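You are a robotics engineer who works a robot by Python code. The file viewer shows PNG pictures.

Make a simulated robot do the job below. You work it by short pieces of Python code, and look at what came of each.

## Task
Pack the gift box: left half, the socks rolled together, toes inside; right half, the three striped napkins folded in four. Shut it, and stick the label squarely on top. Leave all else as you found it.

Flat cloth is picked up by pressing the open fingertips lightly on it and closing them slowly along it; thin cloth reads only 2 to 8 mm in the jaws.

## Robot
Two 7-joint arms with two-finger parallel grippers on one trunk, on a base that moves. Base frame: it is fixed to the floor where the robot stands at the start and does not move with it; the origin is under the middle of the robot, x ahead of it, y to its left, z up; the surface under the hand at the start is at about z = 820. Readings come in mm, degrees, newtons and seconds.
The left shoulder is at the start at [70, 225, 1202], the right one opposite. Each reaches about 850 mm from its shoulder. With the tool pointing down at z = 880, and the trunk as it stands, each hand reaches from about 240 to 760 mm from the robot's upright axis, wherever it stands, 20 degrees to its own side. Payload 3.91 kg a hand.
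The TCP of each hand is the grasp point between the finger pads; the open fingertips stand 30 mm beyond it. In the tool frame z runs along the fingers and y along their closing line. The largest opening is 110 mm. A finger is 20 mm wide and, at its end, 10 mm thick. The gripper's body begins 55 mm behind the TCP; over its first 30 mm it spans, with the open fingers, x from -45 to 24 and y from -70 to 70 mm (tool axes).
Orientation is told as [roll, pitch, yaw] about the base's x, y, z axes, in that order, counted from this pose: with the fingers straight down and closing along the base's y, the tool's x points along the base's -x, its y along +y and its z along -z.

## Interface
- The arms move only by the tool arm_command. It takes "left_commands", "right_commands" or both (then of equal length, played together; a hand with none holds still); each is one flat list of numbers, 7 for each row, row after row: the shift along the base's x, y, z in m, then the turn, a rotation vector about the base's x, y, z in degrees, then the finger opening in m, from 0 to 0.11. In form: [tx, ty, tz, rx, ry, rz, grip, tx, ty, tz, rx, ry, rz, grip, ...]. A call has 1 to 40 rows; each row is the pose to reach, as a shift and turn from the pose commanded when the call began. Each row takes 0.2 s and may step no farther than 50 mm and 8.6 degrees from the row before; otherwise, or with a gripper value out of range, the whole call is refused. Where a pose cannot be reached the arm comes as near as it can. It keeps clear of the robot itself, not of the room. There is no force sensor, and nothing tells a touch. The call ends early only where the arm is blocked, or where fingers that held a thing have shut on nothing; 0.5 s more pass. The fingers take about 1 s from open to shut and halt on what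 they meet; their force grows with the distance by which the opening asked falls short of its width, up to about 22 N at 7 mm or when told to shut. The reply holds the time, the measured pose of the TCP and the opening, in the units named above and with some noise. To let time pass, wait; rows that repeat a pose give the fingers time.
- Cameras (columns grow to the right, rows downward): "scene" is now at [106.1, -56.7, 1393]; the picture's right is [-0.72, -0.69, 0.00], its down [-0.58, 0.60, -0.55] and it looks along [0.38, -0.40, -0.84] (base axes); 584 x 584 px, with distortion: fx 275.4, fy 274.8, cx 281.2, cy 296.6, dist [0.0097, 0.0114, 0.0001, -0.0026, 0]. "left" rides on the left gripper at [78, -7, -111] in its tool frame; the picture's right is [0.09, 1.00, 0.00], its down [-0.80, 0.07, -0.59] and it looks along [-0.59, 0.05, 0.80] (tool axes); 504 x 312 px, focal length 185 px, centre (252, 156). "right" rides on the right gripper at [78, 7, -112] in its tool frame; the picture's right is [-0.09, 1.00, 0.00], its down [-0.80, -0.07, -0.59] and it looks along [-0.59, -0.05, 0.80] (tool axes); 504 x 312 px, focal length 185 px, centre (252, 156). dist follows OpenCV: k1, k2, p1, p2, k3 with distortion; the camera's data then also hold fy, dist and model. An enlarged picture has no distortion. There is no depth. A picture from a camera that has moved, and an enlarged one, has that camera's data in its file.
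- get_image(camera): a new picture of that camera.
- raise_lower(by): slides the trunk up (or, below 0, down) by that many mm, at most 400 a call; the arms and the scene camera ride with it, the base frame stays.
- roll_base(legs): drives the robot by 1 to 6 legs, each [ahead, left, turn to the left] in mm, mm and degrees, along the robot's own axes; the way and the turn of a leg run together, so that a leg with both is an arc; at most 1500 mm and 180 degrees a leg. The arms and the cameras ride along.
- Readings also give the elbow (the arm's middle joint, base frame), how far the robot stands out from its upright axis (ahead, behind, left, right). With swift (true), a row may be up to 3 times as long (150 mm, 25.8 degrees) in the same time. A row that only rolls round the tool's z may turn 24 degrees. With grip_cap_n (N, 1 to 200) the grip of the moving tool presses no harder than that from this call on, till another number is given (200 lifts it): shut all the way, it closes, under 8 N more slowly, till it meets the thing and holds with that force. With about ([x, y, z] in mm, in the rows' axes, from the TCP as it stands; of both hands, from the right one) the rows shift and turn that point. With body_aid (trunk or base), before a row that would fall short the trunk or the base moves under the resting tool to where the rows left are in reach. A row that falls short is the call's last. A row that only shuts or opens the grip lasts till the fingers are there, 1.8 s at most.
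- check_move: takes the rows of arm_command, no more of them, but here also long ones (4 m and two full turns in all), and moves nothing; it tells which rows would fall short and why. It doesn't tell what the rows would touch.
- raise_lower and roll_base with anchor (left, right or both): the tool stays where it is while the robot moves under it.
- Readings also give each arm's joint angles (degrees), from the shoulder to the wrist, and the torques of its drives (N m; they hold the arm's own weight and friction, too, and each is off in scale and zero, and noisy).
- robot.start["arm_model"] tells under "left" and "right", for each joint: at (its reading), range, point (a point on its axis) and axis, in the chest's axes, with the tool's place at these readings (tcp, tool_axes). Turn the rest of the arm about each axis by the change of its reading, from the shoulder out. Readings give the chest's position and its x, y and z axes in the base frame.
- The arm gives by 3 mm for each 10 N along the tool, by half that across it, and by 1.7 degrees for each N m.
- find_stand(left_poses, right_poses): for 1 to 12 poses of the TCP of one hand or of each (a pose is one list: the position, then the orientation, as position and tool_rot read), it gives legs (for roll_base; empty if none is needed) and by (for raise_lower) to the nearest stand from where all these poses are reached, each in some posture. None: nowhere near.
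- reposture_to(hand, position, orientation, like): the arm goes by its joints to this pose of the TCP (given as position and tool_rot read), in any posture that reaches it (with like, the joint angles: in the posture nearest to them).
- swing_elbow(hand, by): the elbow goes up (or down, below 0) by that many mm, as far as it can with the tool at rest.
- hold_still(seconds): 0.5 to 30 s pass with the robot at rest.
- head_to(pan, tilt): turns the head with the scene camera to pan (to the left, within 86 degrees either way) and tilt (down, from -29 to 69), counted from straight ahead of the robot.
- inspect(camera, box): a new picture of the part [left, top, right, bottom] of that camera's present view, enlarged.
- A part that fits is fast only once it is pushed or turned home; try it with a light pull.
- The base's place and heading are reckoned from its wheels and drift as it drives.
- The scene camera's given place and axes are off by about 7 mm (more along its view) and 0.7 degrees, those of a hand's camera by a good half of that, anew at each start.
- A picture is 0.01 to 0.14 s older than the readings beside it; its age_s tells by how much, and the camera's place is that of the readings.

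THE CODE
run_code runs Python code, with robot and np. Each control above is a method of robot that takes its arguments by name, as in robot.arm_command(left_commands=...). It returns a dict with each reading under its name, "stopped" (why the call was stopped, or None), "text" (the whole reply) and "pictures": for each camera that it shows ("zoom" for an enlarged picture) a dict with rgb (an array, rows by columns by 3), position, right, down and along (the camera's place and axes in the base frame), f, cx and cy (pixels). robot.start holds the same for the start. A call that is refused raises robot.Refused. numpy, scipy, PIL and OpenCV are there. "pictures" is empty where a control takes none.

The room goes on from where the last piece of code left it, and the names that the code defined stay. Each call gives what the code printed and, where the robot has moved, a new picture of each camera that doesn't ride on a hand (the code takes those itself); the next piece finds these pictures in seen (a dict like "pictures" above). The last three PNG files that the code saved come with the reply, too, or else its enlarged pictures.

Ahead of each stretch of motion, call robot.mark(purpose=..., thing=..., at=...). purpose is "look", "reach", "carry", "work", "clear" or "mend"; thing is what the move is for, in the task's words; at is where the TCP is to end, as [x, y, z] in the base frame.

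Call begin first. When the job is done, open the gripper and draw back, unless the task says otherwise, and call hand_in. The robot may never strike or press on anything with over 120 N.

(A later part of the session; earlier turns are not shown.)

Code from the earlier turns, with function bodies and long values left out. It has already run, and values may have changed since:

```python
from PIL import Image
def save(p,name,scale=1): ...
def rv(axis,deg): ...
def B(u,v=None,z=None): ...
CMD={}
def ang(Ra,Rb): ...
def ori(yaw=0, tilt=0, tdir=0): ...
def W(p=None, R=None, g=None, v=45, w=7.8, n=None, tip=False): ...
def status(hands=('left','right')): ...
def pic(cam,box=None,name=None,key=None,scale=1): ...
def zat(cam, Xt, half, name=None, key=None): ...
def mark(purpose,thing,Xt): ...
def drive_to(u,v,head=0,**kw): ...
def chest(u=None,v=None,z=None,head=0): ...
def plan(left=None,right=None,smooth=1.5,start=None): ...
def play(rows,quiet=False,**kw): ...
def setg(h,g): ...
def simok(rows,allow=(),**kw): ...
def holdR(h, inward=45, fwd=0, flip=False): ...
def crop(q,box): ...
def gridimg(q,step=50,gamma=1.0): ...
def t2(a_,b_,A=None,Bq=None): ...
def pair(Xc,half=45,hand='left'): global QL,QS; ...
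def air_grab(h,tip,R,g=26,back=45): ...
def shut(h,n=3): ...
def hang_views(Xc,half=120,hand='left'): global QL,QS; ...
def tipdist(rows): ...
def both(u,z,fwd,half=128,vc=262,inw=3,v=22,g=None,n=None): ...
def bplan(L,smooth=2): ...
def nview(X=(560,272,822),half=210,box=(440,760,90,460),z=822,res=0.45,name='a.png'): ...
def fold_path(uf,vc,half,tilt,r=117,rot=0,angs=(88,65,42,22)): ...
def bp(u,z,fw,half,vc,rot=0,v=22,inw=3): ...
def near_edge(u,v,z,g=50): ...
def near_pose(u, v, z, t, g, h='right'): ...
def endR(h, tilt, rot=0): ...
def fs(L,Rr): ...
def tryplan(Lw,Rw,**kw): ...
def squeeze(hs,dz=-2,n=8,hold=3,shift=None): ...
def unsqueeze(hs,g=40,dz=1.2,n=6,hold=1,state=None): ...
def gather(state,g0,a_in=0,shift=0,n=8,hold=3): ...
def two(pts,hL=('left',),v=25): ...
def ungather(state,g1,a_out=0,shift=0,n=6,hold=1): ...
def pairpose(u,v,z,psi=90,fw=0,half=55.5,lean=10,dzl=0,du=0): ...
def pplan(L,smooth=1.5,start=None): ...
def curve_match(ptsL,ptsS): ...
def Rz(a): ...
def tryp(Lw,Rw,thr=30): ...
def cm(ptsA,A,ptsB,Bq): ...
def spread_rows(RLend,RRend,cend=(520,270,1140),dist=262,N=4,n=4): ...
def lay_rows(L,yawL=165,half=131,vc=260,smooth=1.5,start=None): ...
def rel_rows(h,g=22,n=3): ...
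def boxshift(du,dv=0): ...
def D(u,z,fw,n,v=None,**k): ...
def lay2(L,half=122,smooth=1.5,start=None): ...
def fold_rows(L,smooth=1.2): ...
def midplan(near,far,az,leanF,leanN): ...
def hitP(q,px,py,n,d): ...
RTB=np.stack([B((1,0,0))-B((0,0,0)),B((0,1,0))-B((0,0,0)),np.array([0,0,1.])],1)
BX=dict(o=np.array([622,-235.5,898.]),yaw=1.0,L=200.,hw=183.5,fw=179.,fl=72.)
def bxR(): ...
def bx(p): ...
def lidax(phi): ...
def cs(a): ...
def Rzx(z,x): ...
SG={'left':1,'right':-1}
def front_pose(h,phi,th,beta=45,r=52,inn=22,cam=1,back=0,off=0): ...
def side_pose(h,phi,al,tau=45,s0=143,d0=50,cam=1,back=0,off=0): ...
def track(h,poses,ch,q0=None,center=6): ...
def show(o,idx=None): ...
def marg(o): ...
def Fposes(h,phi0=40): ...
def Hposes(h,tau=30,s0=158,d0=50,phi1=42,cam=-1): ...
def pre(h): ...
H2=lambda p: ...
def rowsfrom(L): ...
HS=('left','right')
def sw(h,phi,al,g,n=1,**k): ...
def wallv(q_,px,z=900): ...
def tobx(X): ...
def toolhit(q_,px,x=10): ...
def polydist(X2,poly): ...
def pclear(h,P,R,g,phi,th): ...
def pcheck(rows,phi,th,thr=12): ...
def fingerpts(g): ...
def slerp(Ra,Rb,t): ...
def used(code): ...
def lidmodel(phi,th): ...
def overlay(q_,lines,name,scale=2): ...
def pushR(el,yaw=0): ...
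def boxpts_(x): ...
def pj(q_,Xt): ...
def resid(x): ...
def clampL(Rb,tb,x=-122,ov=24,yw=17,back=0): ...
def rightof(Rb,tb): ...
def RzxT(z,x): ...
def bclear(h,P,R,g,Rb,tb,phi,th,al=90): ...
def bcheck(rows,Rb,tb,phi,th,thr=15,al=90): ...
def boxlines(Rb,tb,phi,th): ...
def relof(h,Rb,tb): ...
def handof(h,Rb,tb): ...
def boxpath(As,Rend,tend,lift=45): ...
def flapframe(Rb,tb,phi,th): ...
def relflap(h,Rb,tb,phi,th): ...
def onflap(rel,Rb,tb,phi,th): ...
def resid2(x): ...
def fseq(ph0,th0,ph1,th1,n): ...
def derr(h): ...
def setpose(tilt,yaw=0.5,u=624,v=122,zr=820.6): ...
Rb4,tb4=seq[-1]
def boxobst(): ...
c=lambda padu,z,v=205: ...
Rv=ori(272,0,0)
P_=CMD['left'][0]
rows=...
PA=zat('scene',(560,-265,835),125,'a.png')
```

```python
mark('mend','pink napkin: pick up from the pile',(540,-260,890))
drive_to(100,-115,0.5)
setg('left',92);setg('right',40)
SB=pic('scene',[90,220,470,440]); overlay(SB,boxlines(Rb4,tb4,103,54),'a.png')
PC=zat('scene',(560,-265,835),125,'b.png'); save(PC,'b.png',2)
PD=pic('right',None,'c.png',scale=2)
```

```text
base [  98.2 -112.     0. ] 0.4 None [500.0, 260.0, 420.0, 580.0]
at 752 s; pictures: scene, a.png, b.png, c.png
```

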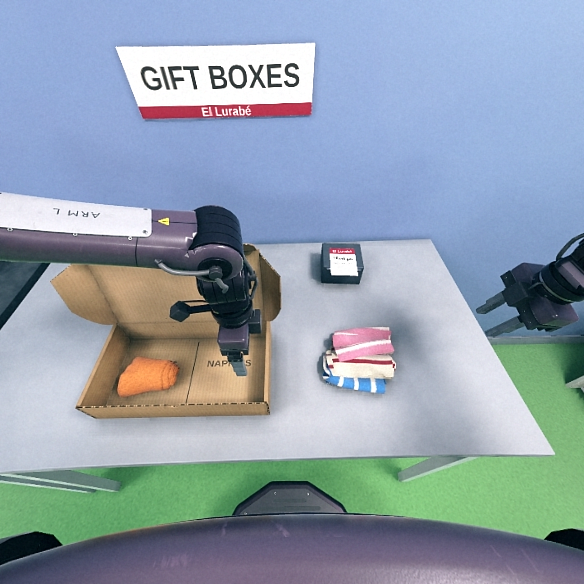

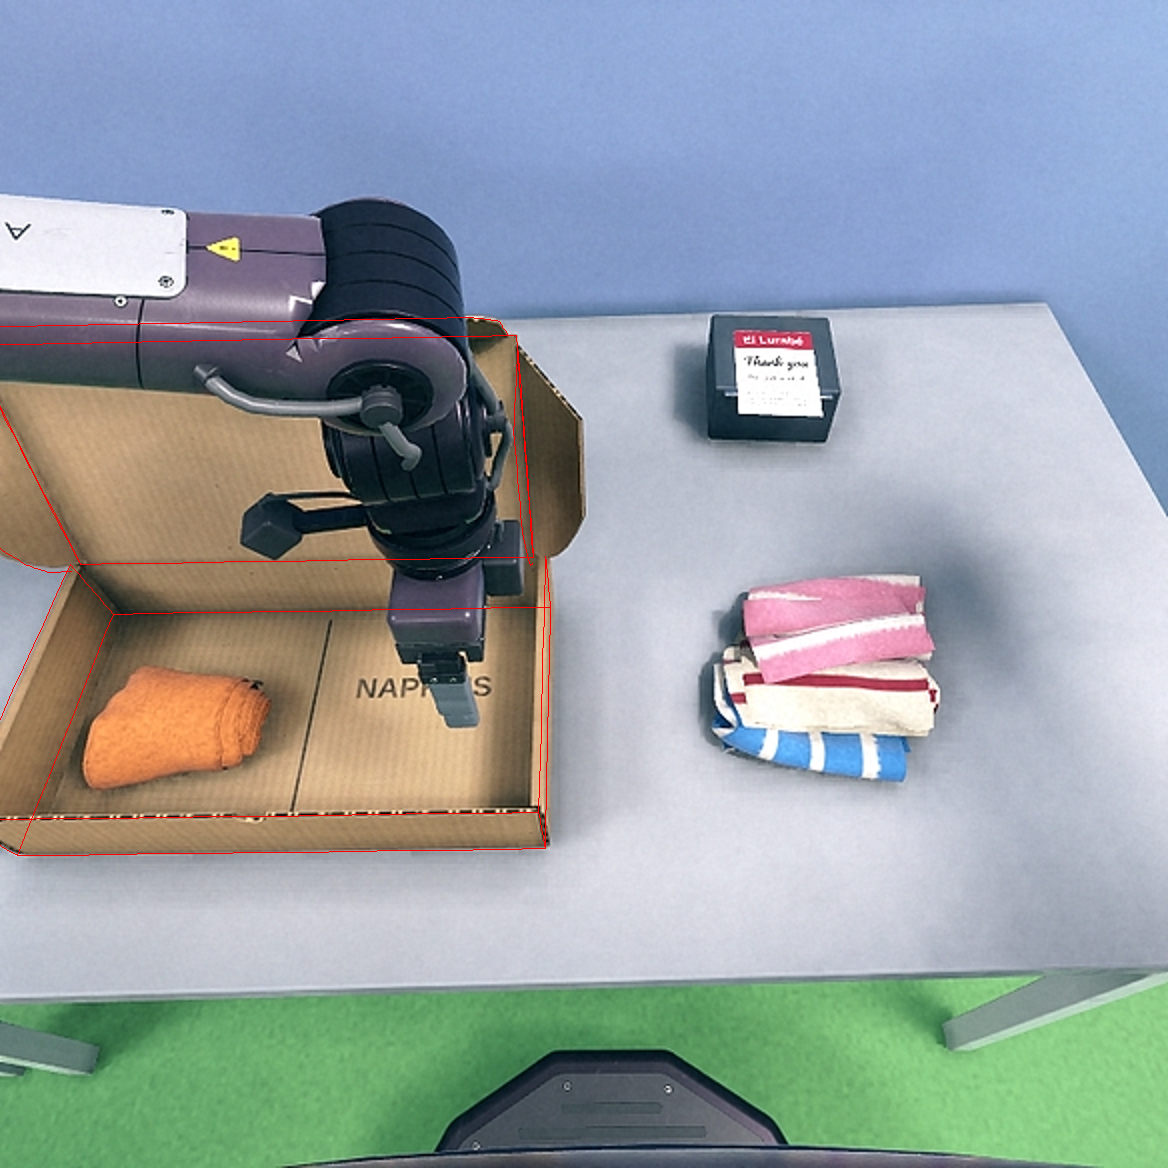

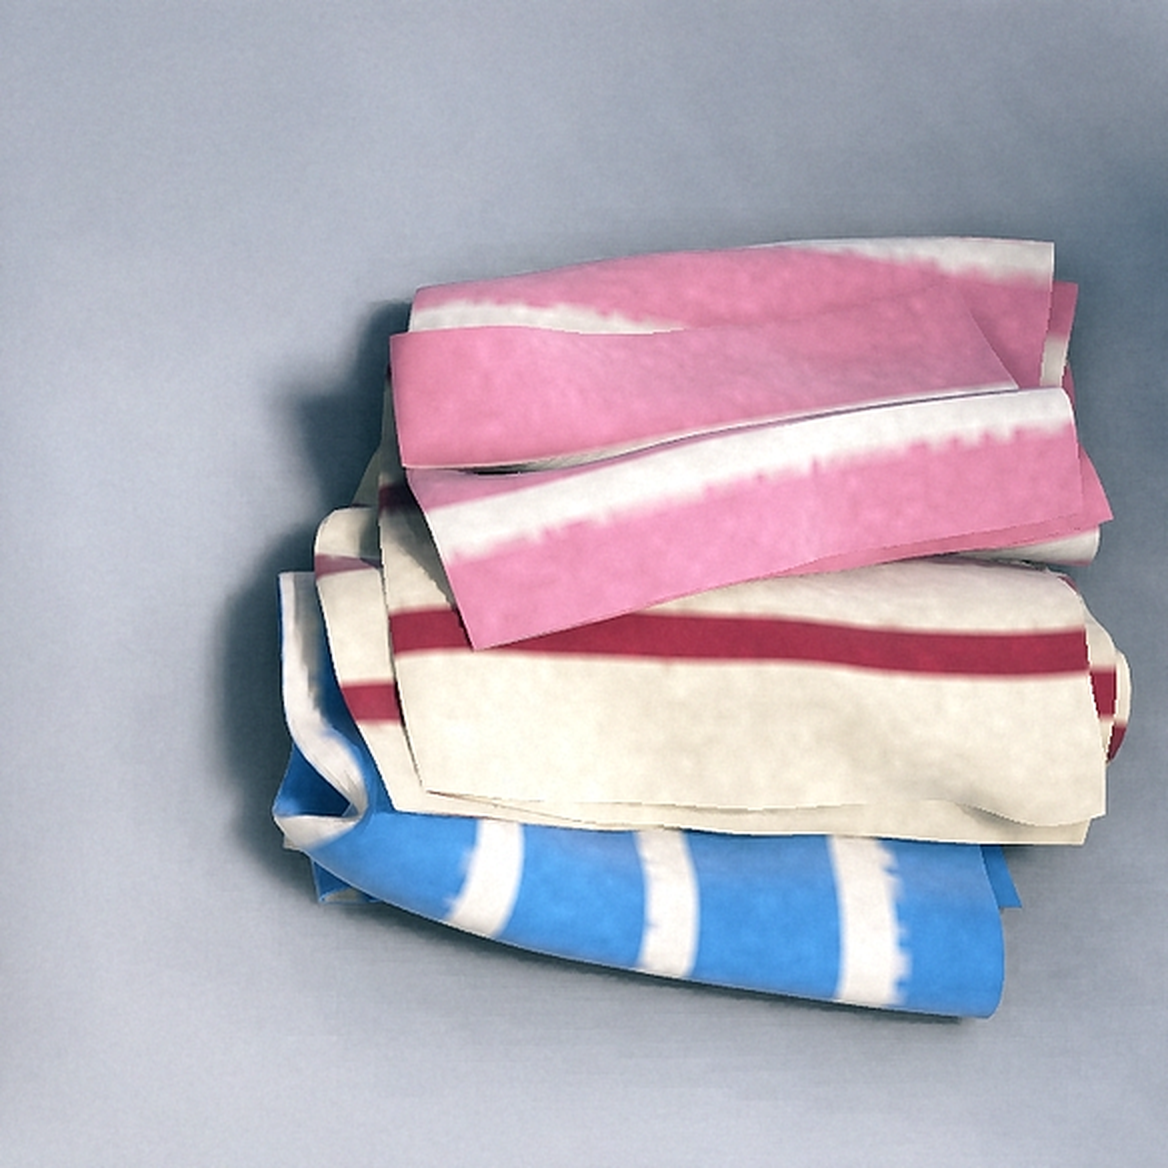

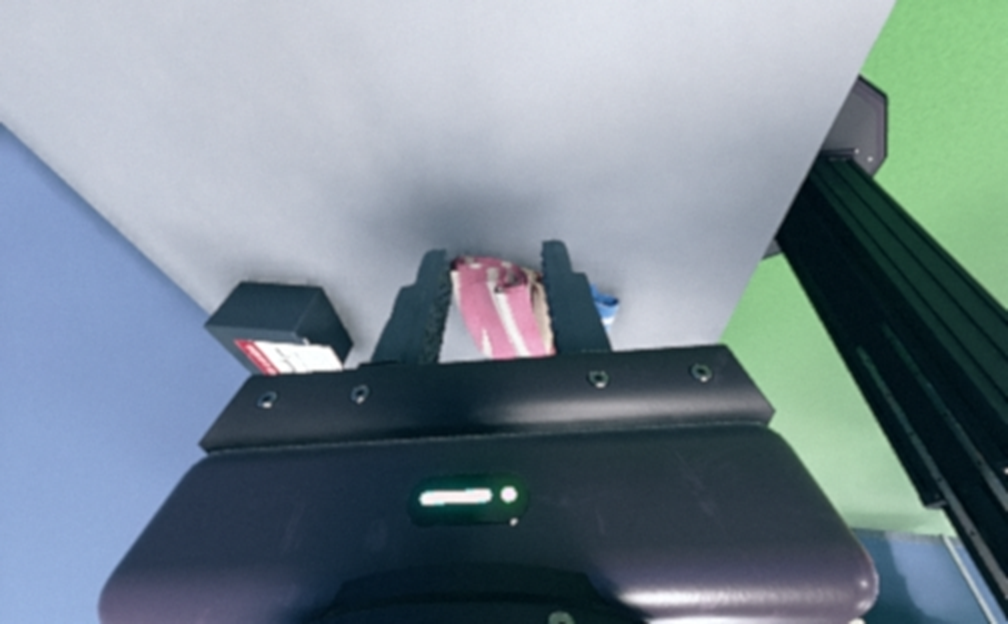

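```python
for nm,a_,b_ in [('A left corner',(535,641),(474,649)),('A right corner top',(1105,515),(1079,510)),('A right corner low',(1137,518),(1112,518)),('A fold right',(1075,391),(1066,392)),('A fold left',(445,490),(425,505)),('B left corner',(383,333),(391,336)),('B fold left',(405,462),(403,466)),('B right corner',(908,285),(958,287)),('far loop R',(1003,247),(1053,243)),('cream L top',(514,782),(425,792)),('cream L low',(493,800),(394,808)),('cream R low',(1153,838),(1083,842)),('blue R',(1090,1010),(995,1015))]:
    print(nm,t2(H2(a_),H2(b_),PA,PC))
rows=plan([W(np.array([530,-60,965.]),holdR('left',12,5),60,tip=True),W(np.array([555,-150,925.]),holdR('left',28,5),44,tip=True)],[W(np.array([560,-385,915.]),holdR('right',35,5),44,tip=True)])
bcheck(rows,Rb4,tb4,103,54,30,al=56)
simok(rows,thr=25)
```

```text
A left corner (array([ 533.3, -234.6,  859.7]), [0.2, 0.2])
A right corner top (array([ 566.4, -367.9,  853.4]), [0.6, 0.6])
A right corner low (array([ 565.6, -374.8,  852.5]), [0.1, 0.1])
A fold right (array([ 591.7, -369.3,  860.6]), [0.1, 0.1])
A fold left (array([ 569. , -229.2,  856.9]), [1.3, 1.3])
B left corner (array([ 606.4, -225.9,  861.9]), [0.2, 0.2])
B fold left (array([ 581. , -227. ,  850.1]), [0.2, 0.2])
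B right corner (array([ 631.8, -360.5,  840.3]), [0.6, 0.6])
far loop R (array([ 639.6, -382.8,  845. ]), [0.0, 0.0])
cream L top (array([ 503.8, -221.3,  857.2]), [0.2, 0.2])
cream L low (array([ 498.8, -214.2,  860.3]), [0.1, 0.1])
cream R low (array([ 501. , -356.9,  836.8]), [0.0, 0.0])
blue R (array([ 468.3, -333.5,  829.5]), [0.1, 0.1])
left 0 {('body', 'sideR'): 29}
left 1 {('body', 'sideR'): 23}
left 2 {('body', 'sideR'): 17}
left 3 {('finger', 'sideR'): 24, ('body', 'sideR'): 9}
left 4 {('finger', 'sideR'): 11, ('body', 'sideR'): 0}
left 5 {('finger', 'sideR'): 7, ('body', 'sideR'): -1, ('wrist', 'sideR'): 30}
left 6 {('finger', 'sideR'): 9, ('body', 'sideR'): 1, ('wrist', 'sideR'): 20}
left rows 7 ikerr 0.0 qmin [  88   29 -114  103  -68   -1   69] qmax [ 106   33 -105  113  -46    7   82] 
   near {}
right rows 7 ikerr 0.0 qmin [  81   75 -108   98  -73   13   19] qmax [ 103   81 -101  100  -51   26   26] 
   near {}
at 752 s; pictures: scene
```

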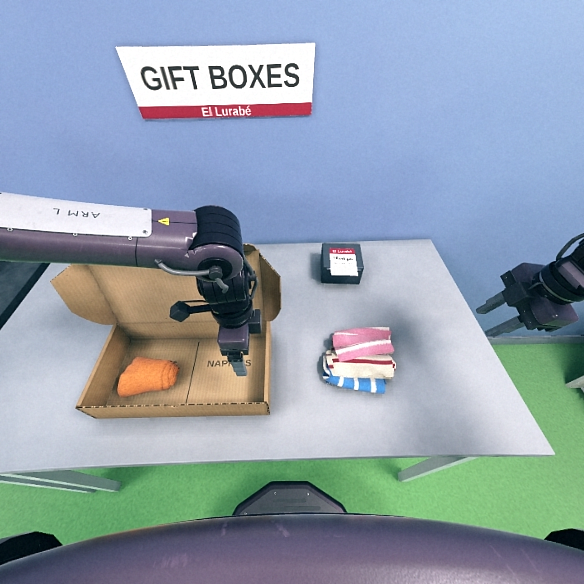

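```python
rows=plan([W(np.array([495,-90,965.]),holdR('left',8,8),50,tip=True),W(np.array([522,-195,915.]),holdR('left',22,8),40,tip=True)],[W(np.array([560,-405,900.]),holdR('right',40,5),40,tip=True)])
def bok(rows,thr=18,phi=103,th=54,al=56,skip=()):
    bad=[]
    for h,rr in rows.items():
        for i,(P,R,g) in enumerate(rr):
            r_={k:round(v) for k,v in bclear(h,P,R,g,bxR(),BX['o'],phi,th,al).items() if v<thr and k not in skip and k!=('finger','table')}
            if r_: bad.append((h,i,r_))
    if bad: print(*bad[:10],sep='\n'); raise RuntimeError('box clearance')
bok(rows); simok(rows,thr=25)
play(rows)
LA=pic('left',None,'a.png',scale=2)
RA=pic('right',None,'b.png',scale=2)
```

```text
left rows 8 ikerr 0.0 qmin [  90   18 -114  104  -69   -9   81] qmax [ 106   28 -107  118  -50    6   91] 
   near {}
right rows 8 ikerr 0.0 qmin [  77   75 -108   92  -73   13   18] qmax [ 103   82 -100   98  -49   33   20] 
   near {}
t 754.4 rows 8
left T [ 517.3 -183.6  942.7] tip [ 521.3 -194.8  915.1] err [-0.8  0.1  0.2] aerr 0.3 open 40.0 q [  92   18 -110  106  -48   -9   83] elb [ 458  186 1281]
right T [ 557.7 -424.1  922.8] tip [ 559.8 -404.8  899.9] err [-0.3  0.2 -0.1] aerr 0.1 open 40.0 q [  86   75 -111   93  -46   34   22] elb [ 269 -623 1261]
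at 754 s; pictures: scene, a.png, b.png
```

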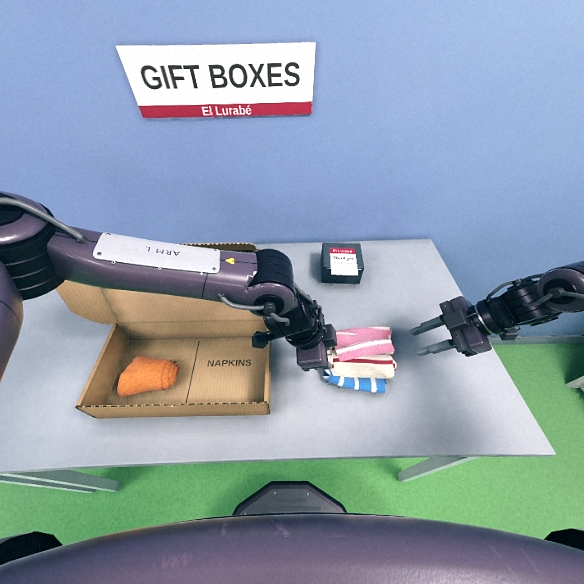

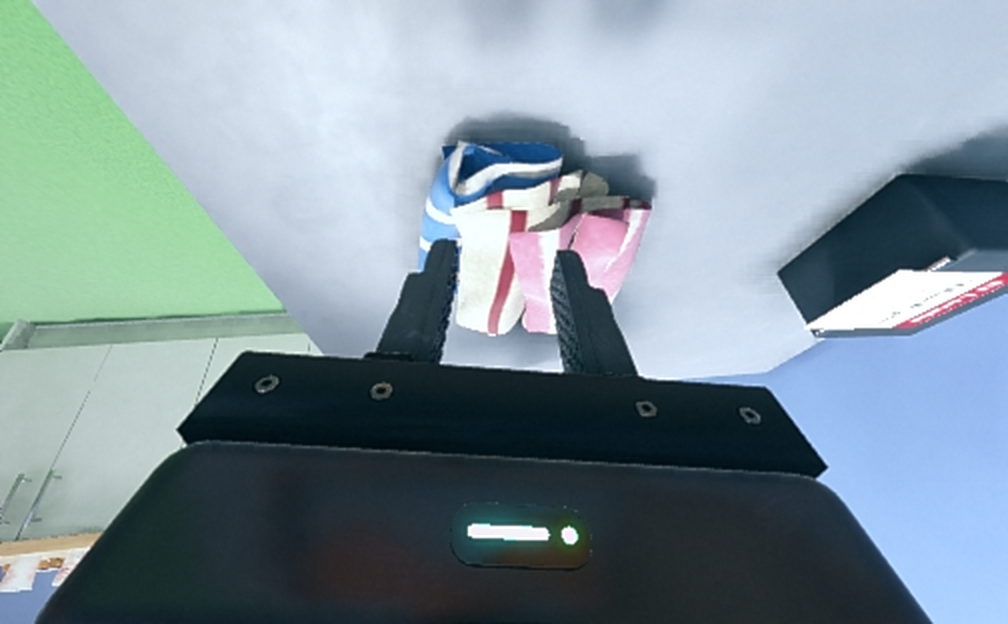

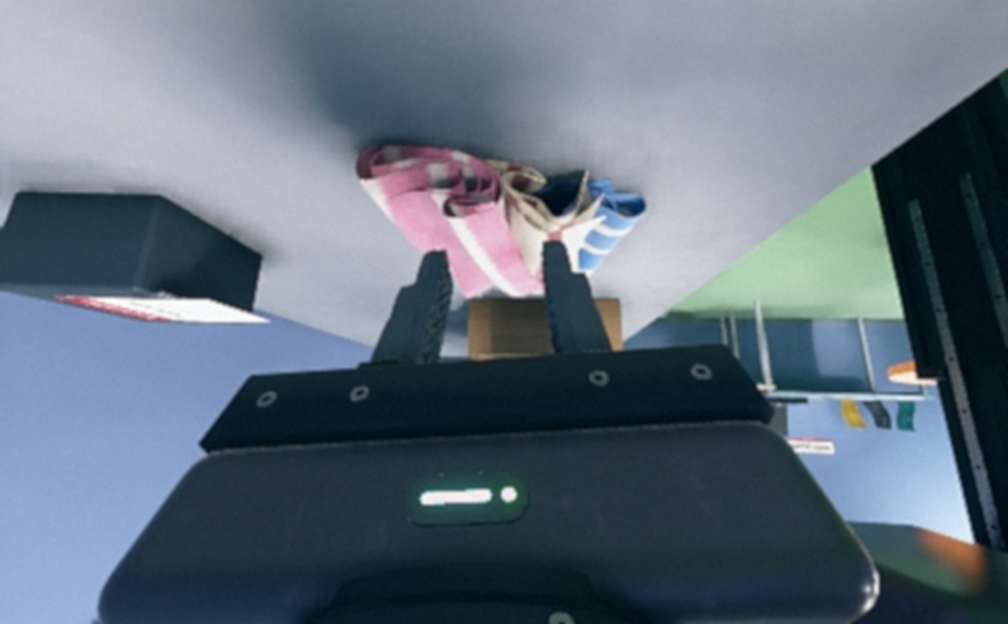

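```python
LZ=pic('left',[200,55,335,150]); RZ=pic('right',[170,60,330,150])
def upright(q_,name,k=2.4,g=0.8):
    im=(255*(q_['rgb']/255.)**g).astype(np.uint8)[::-1,::-1]; Image.fromarray(im).resize((int(im.shape[1]*k),int(im.shape[0]*k)),Image.BICUBIC).save(name)
def UP(q_,px,k=2.4): return (q_['rgb'].shape[1]-1-((px[0]+.5)/k-.5), q_['rgb'].shape[0]-1-((px[1]+.5)/k-.5))
upright(LZ,'a.png');upright(RZ,'b.png')
RZ2=pic('right',[175,65,260,118]);upright(RZ2,'c.png')
```

```text
at 754 s; pictures: a.png, b.png, c.png
```

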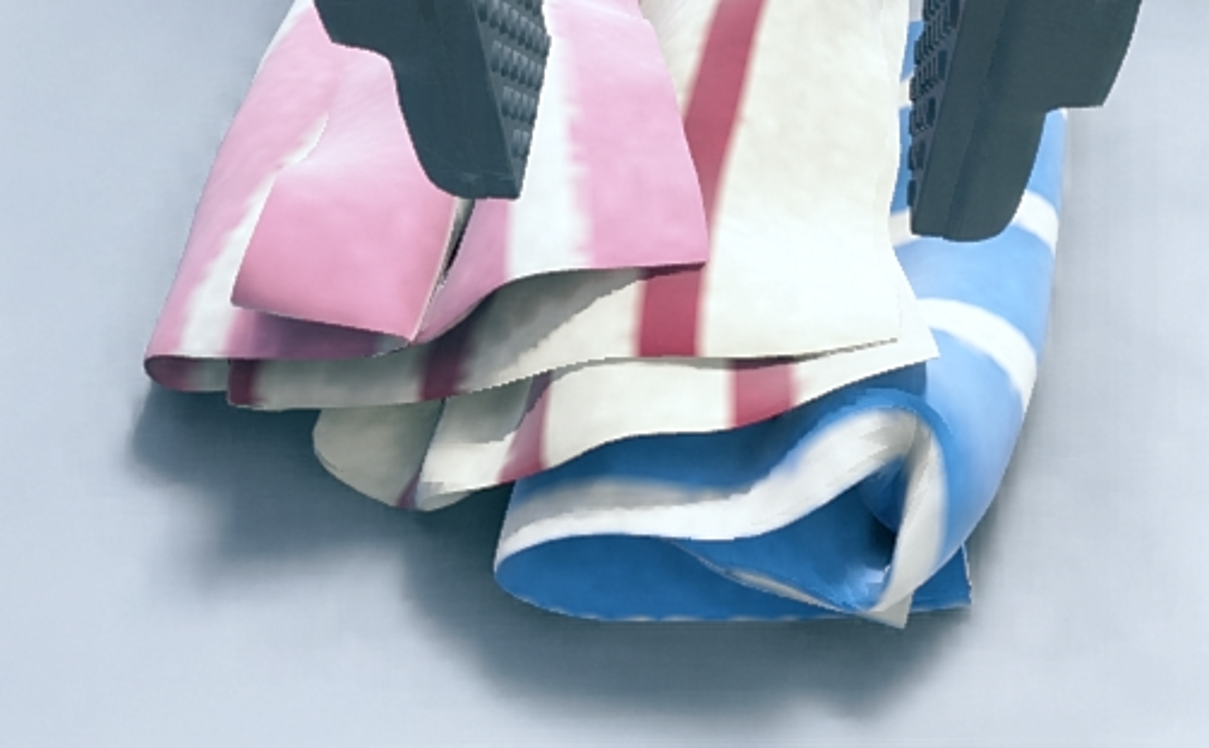

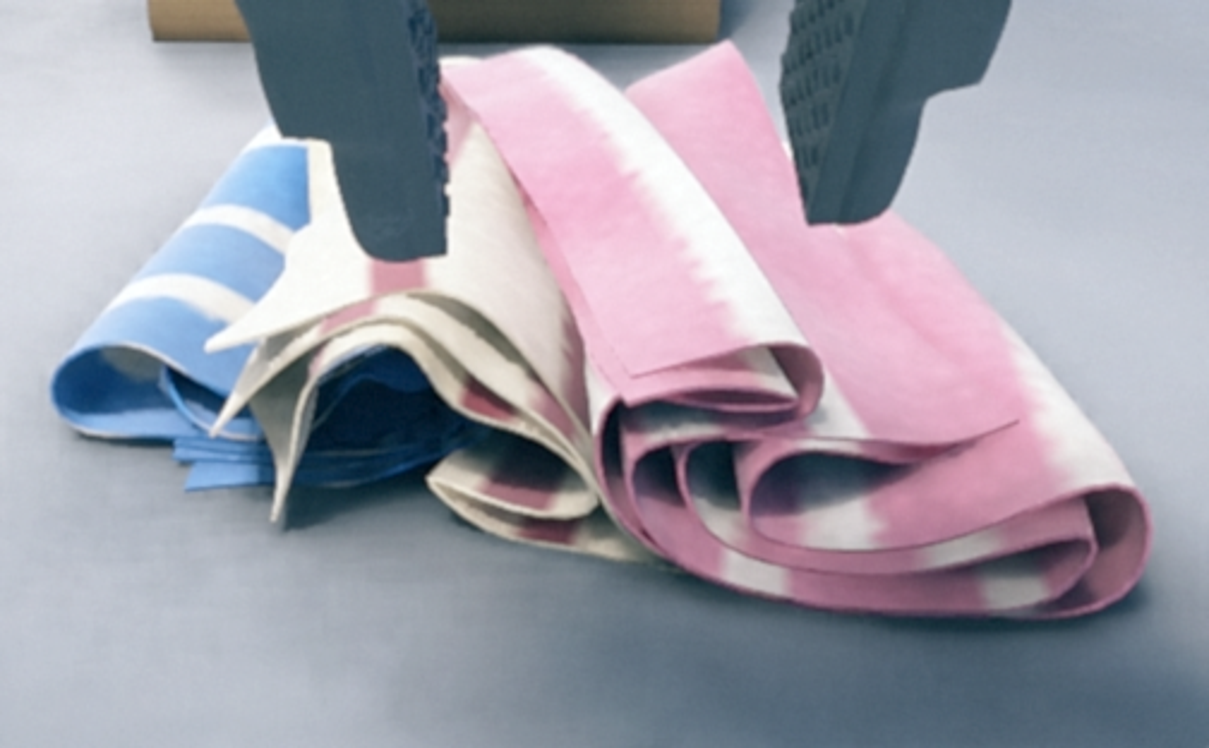

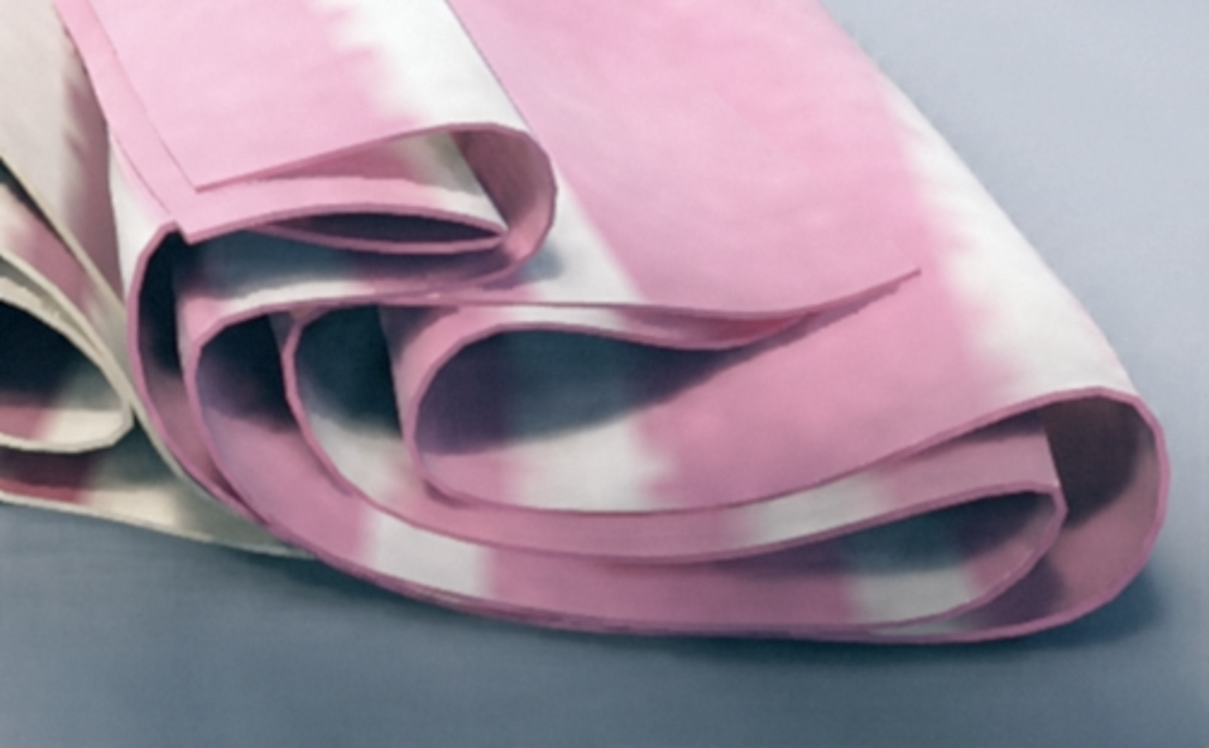

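```python
PC=zat('scene',(590,-290,845),105); save(PC,'a.png',2)
RZ3=pic('right',[185,95,260,150]);upright(RZ3,'b.png')
print('B left corner',t2(UP(LZ,(232,300)),UP(RZ,(728,40)),LZ,RZ))
print('A left corner',t2(UP(LZ,(706,264)),UP(RZ,(440,60)),LZ,RZ))
```

```text
B left corner (array([ 604.7, -223.4,  866.1]), [0.9, 0.9])
A left corner (array([ 533.9, -231.6,  863.1]), [0.0, 0.0])
at 754 s; pictures: a.png, b.png
```

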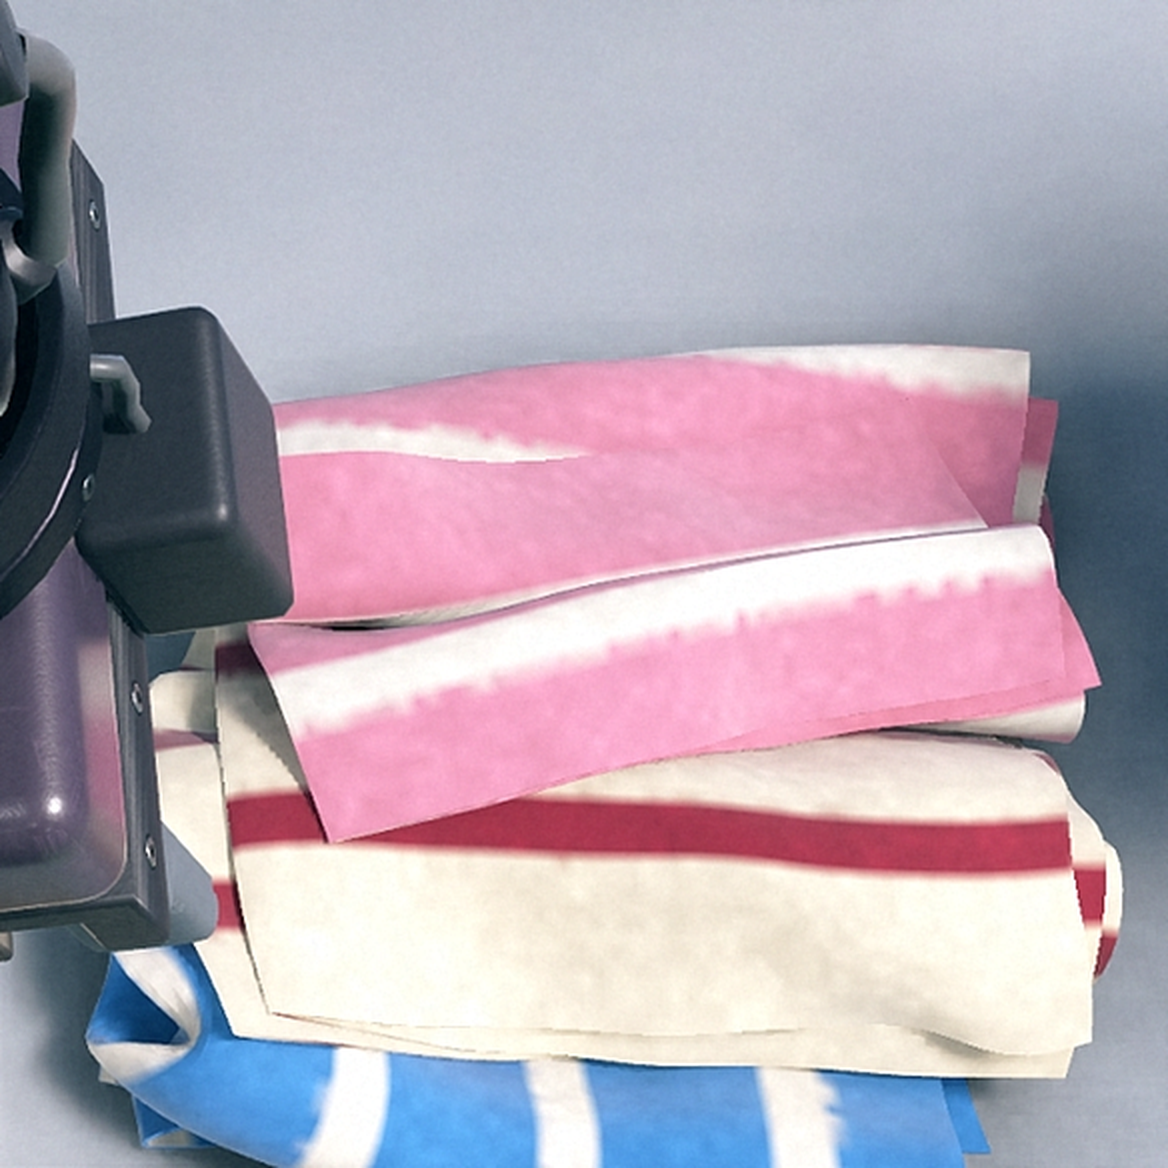

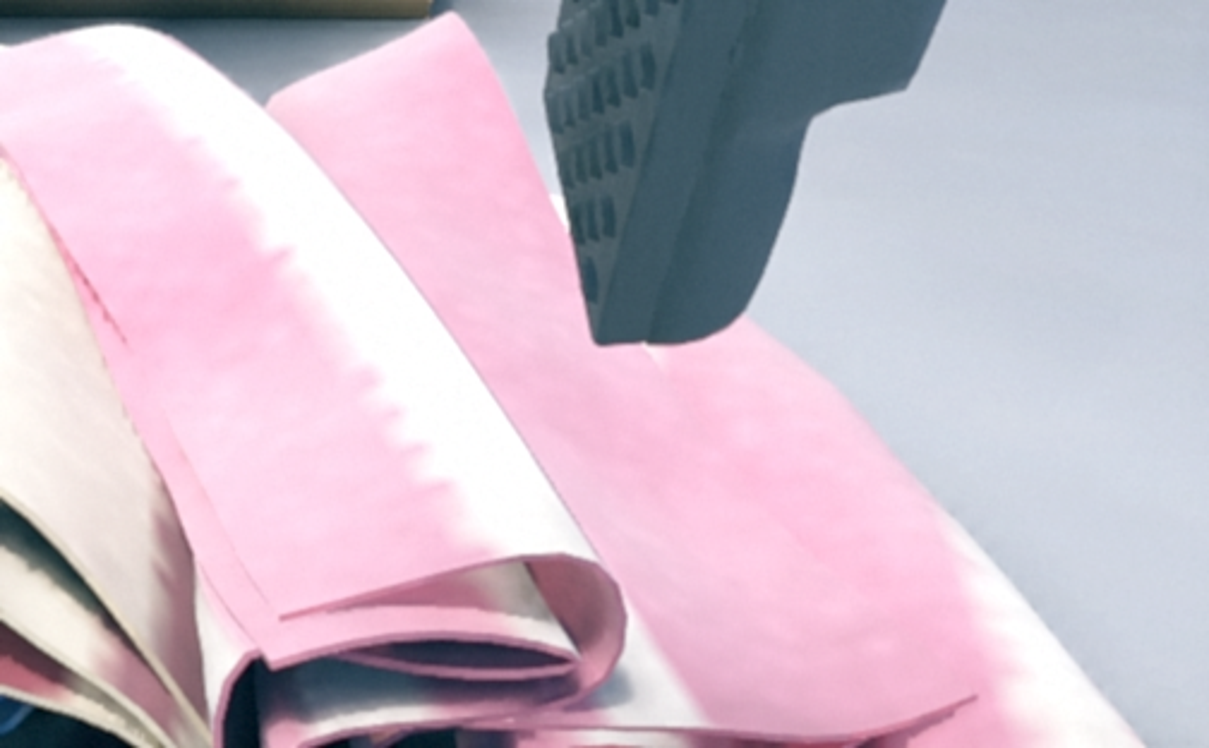

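```python
def HR(h,lean=0,fw=0,yaw=0):
    # closing along u, camera outward; lean>0: fingers point inward; fw>0: fingers point away from the robot
    sg=SG[h]; R=np.stack([np.array([0,sg,0.]),np.cross([0,0,-1.],[0,sg,0.]),np.array([0,0,-1.])],1)
    return RTB@rv((0,0,1),yaw)@rv((0,1,0),-fw)@rv((1,0,0),-sg*lean)@R
def tcp(tip,R): return np.array(tip,float)-30*(RTB.T@R[:,2])
print(ang(HR('left',20,0),holdR('left',20,0)),ang(HR('right',20,10),holdR('right',20,10)))
grabL=(tcp((591,-237,857),HR('left',3,-25,8)),HR('left',3,-25,8))
def pairat(u,z,fw,vc=42,half=60,lean=10): return {h:(tcp((u,vc+SG[h]*half,z),HR(h,lean,fw)),HR(h,lean,fw)) for h in HS}
lay=[(520,1150,10),(450,1130,10),(520,1050,18),(590,980,24),(520,900,15),(450,835,0)]
for bu,bv,cz in [(100,-112,1278),(150,-120,1278),(150,-150,1278),(170,-130,1278),(150,-120,1230)]:
    ch=chest(bu,bv,cz);print('---',bu,bv,cz)
    o=track('left',[grabL],ch);show(o)
    for h in HS:
        o=track(h,[pairat(550,1000,0,-290)[h],pairat(520,1170,0,-250)[h]]+[pairat(*x)[h] for x in lay],ch);print(h,*marg(o)[:2],[round(x[1]) for x in o])
print({k:round(v) for k,v in bclear('left',B(grabL[0]),grabL[1],30,bxR(),BX['o'],103,54,56).items() if v<50})
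```

```text
1.877593028695302e-15 2.248991783197473e-15
--- 100 -112 1278
   0 [  90  -21 -145   43  -33   60   99] e 22.4 el [ 446   -3 1263] wr [ 665 -188 1061]
left [26 22 31  4  2 77 80] 0.0 [0, 0, 0, 0, 0, 0, 0, 0]
right [26 25 25 29  5 75 59] 0.0 [0, 0, 0, 0, 0, 0, 0, 0]
--- 150 -120 1278
   0 [  91  -21 -139   49  -44   56   94] e 2.4 el [ 496  -12 1270] wr [ 680 -210 1057]
left [ 9 25 19  2  2 79 71] 27.4 [0, 0, 0, 27, 5, 0, 0, 0]
right [22 21 28 19  4 74 49] 0.0 [0, 0, 0, 0, 0, 0, 0, 0]
--- 150 -150 1278
   0 [  85  -16 -124   43  -68   44   72] e 0.0 el [ 501  -23 1243] wr [ 681 -213 1056]
left [ 2 31  9  2  2 78 73] 29.5 [0, 0, 0, 29, 1, 0, 0, 0]
right [26 16 33 19  6 74 49] 0.0 [0, 0, 0, 0, 0, 0, 0, 0]
--- 170 -130 1278
   0 [  84  -17 -121   47  -68   41   75] e 0.0 el [ 520   -6 1242] wr [ 681 -213 1056]
left [ 2 28 12  2  2 76 68] 40.5 [0, 0, 0, 40, 18, 0, 0, 0]
right [23 18 32 14  4 73 45] 0.0 [0, 0, 0, 0, 0, 0, 0, 0]
--- 150 -120 1230
   0 [  91  -20 -125   44  -68   51   76] e 0.0 el [ 496  -12 1225] wr [ 681 -213 1056]
left [ 2 26 22  2  2 70 73] 17.5 [0, 0, 0, 18, 5, 0, 0, 0]
right [13 21 25 22  2 66 51] 0.0 [0, 0, 0, 0, 0, 0, 0, 0]
{('finger', 'table'): 26, ('cam', 'sideR'): 25}
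at 754 s; pictures: none, as the robot has not moved
```

```python
drive_to(115,-232,0.5,anchor='both')
setg('left',40);setg('right',40);status()
PC=zat('scene',(590,-290,845),105); save(PC,'a.png',2)
LZ=pic('left',[200,55,335,150]); RZ=pic('right',[170,60,330,150]);upright(LZ,'b.png');upright(RZ,'c.png')
```

```text
base [ 119.5 -235.4    0. ] 0.3 None [490.0, 260.0, 480.0, 570.0]
left T [ 518.8 -181.7  942.6] tip [ 522.8 -192.9  915. ] err [0. 0. 0.] aerr 0.0 open 40.0 q [  96   41 -116  120  -45   -9   72] elb [ 422  178 1292]
right T [ 558.7 -421.9  923.3] tip [ 560.7 -402.6  900.4] err [0. 0. 0.] aerr 0.0 open 40.0 q [  83   69 -110  108  -38   20   38] elb [ 314 -730 1256]
at 758 s; pictures: scene, a.png, b.png, c.png
```

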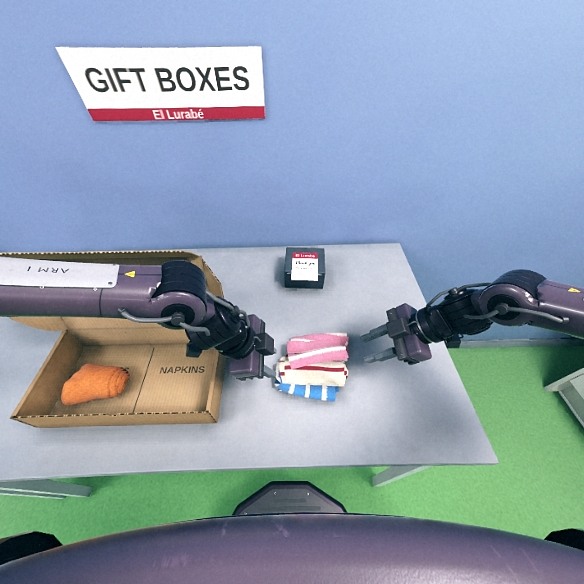

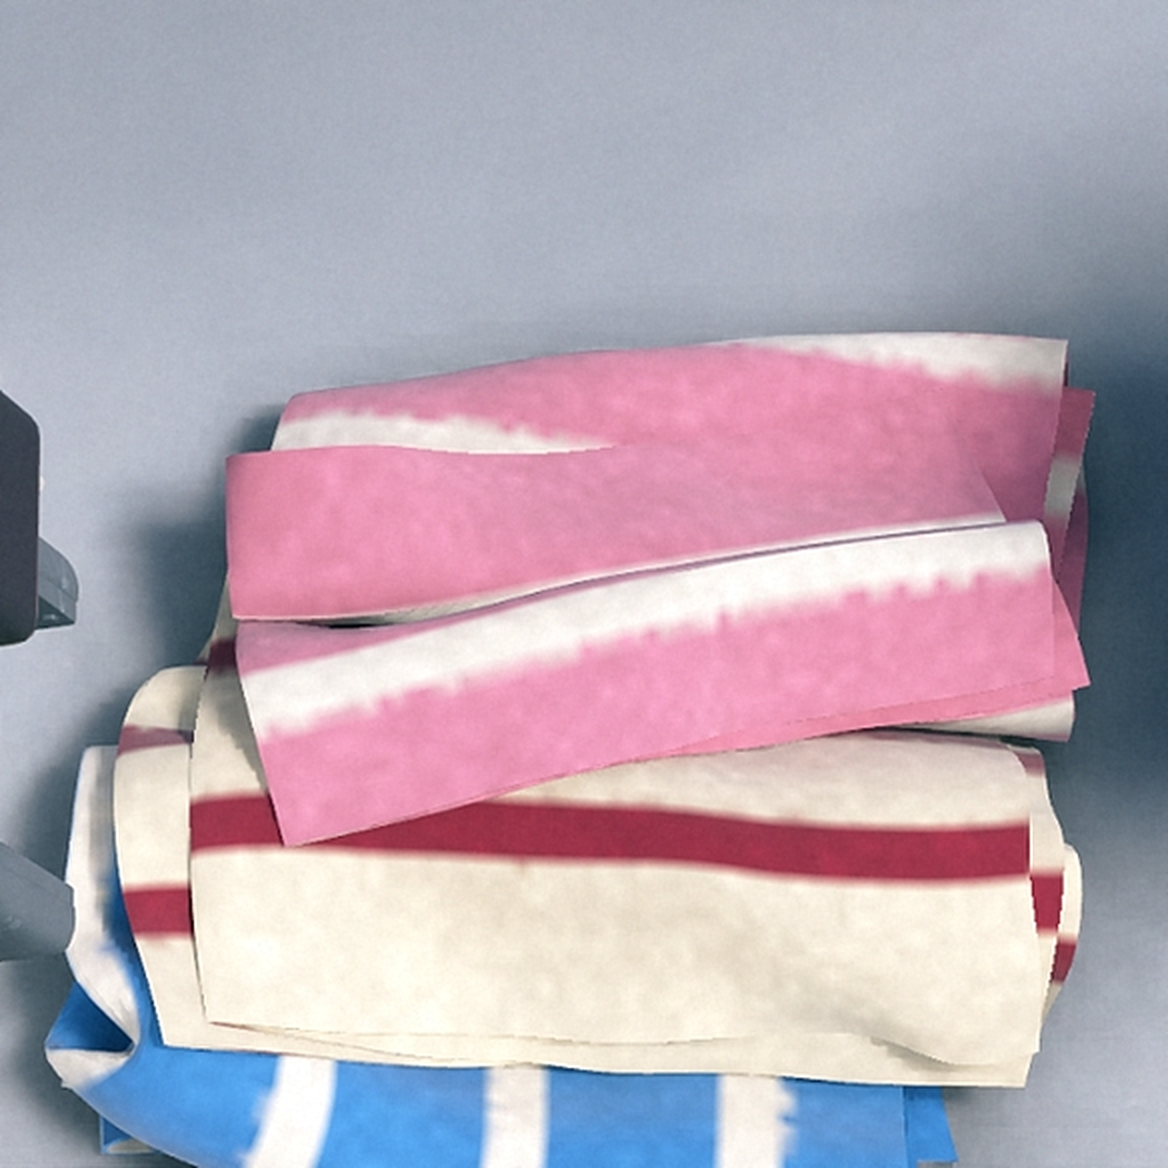

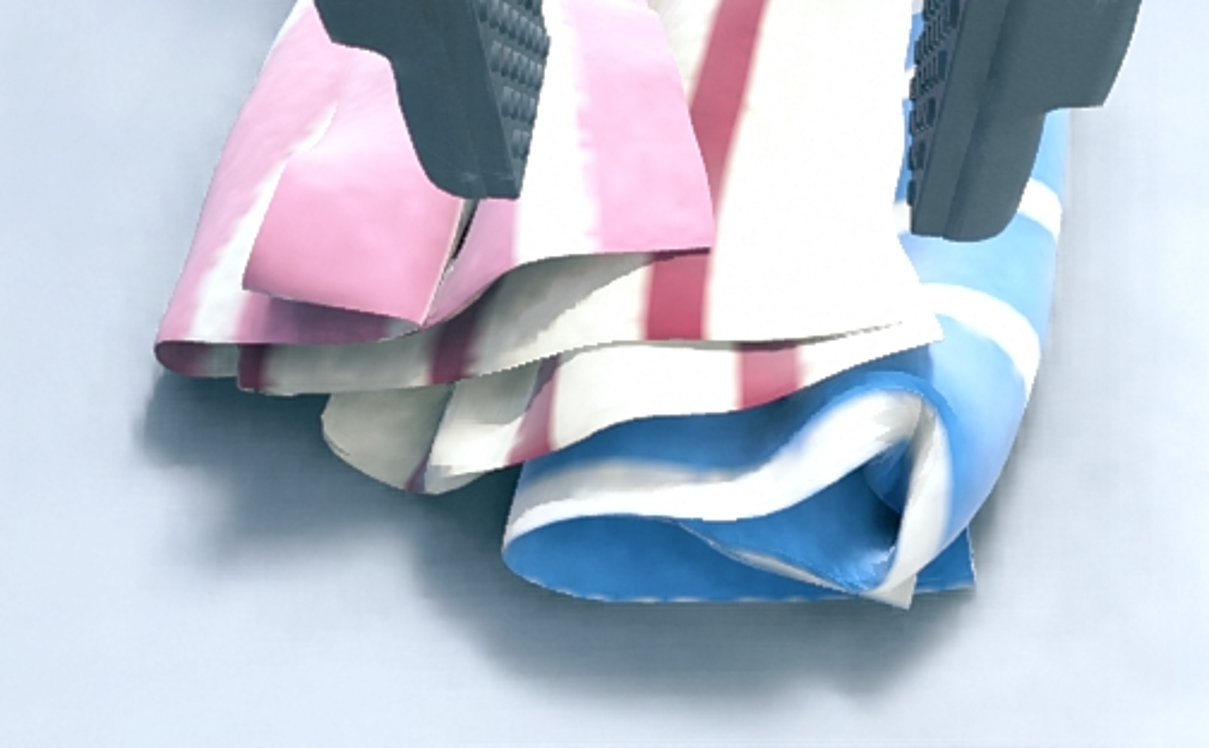

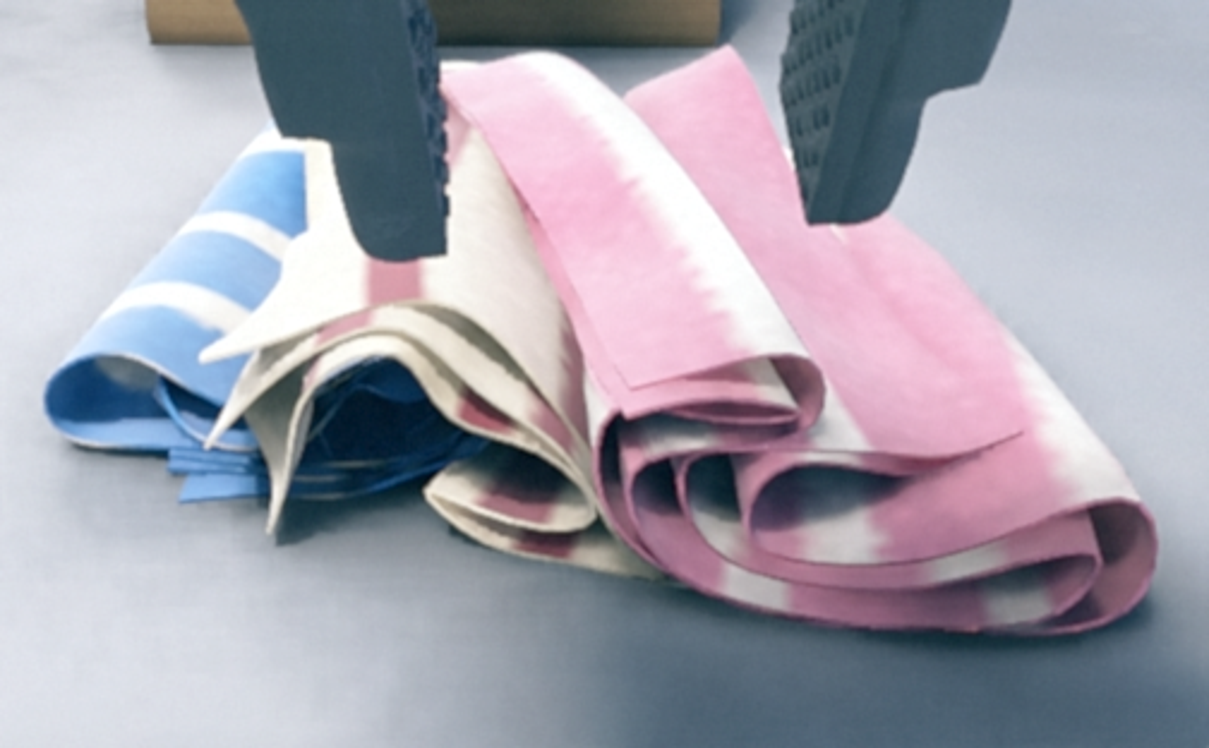

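```python
print('B left corner',t2(UP(LZ,(242,288)),UP(RZ,(727,46)),LZ,RZ), t2(UP(LZ,(242,288)),H2((227,456)),LZ,PC))
print('B root',t2(UP(LZ,(422,326)),H2((233,617)),LZ,PC))
print('far loop L',t2(UP(LZ,(156,350)),H2((290,397)),LZ,PC))
print('B right corner',t2(UP(RZ,(1022,432)),H2((937,394)),RZ,PC))
print(cm([H2((330,447)),H2((450,454)),H2((600,448))],PC,[UP(LZ,p) for p in [(242,288),(255,230),(275,180),(290,155),(320,130),(335,105)]],LZ))
RG_=HR('left',2,-27,5)
tipG=np.array([592,-238,857.]); zG=RTB.T@RG_[:,2]
rows=plan([W(np.array([570,-232,925.]),slerp(CMD['left'][1],RG_,0.6),36,tip=True),W(tipG-zG*32,RG_,32,tip=True)],None)
bok(rows);simok(rows)
```

```text
B left corner (array([ 605.1, -224. ,  865.9]), [0.5, 0.5]) (array([ 606.3, -226.6,  863.1]), [0.1, 0.1])
B root (array([ 579.9, -227.4,  853.6]), [0.4, 0.4])
far loop L (array([ 633.9, -238.8,  837.4]), [0.1, 0.1])
B right corner (array([ 631.7, -359.4,  840.4]), [0.0, 0.0])
(164.75, 223.25) (array([ 601. , -244.6,  875. ]), [0.0, 0.0])
(224.75, 226.75) (array([ 605.4, -266.2,  864.9]), [0.0, 0.0])
(299.75, 223.75) (array([ 617.9, -295.2,  845.8]), [0.3, 0.3])
[array([ 601. , -244.6,  875. ]), array([ 605.4, -266.2,  864.9]), array([ 617.9, -295.2,  845.8])]
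('left', 2, {('cam', 'sideR'): 13})
('left', 3, {('cam', 'sideR'): 2})
('left', 4, {('cam', 'sideR'): 10})
Traceback (most recent call last):
  File "code311", line 9, in <module>
    bok(rows);simok(rows)
    ~~~^^^^^^
  File "code306", line 8, in bok
    if bad: print(*bad[:10],sep='\n'); raise RuntimeError('box clearance')
                                       ^^^^^^^^^^^^^^^^^^^^^^^^^^^^^^^^^^^
RuntimeError: box clearance
at 758 s; pictures: none, as the robot has not moved
```

```python
tipG=np.array([592,-239,857.5])
rows=plan([W(np.array([540,-240,915.]),HR('left',0,-4,5),36,tip=True),W(tipG-zG*32,RG_,32,tip=True)],None)
bok(rows,15);simok(rows)
play(rows)
LZ=pic('left',[200,70,310,150]); RZ=pic('right',[170,70,290,160]);upright(LZ,'b.png');upright(RZ,'c.png')
```

```text
left rows 8 ikerr 0.0 qmin [  90  -15 -139   39  -72   -8   60] qmax [  96   37 -109  117  -50   62   86] 
   near {}
t 760.4 rows 8
left T [ 620.  -234.6  912.1] tip [ 606.6 -236.8  885.4] err [ 0.2 -0.2 -0.6] aerr 0.2 open 31.9 q [  90  -14 -135   40  -72   58   57] elb [ 475  -87 1263]
at 760 s; pictures: scene, b.png, c.png
```

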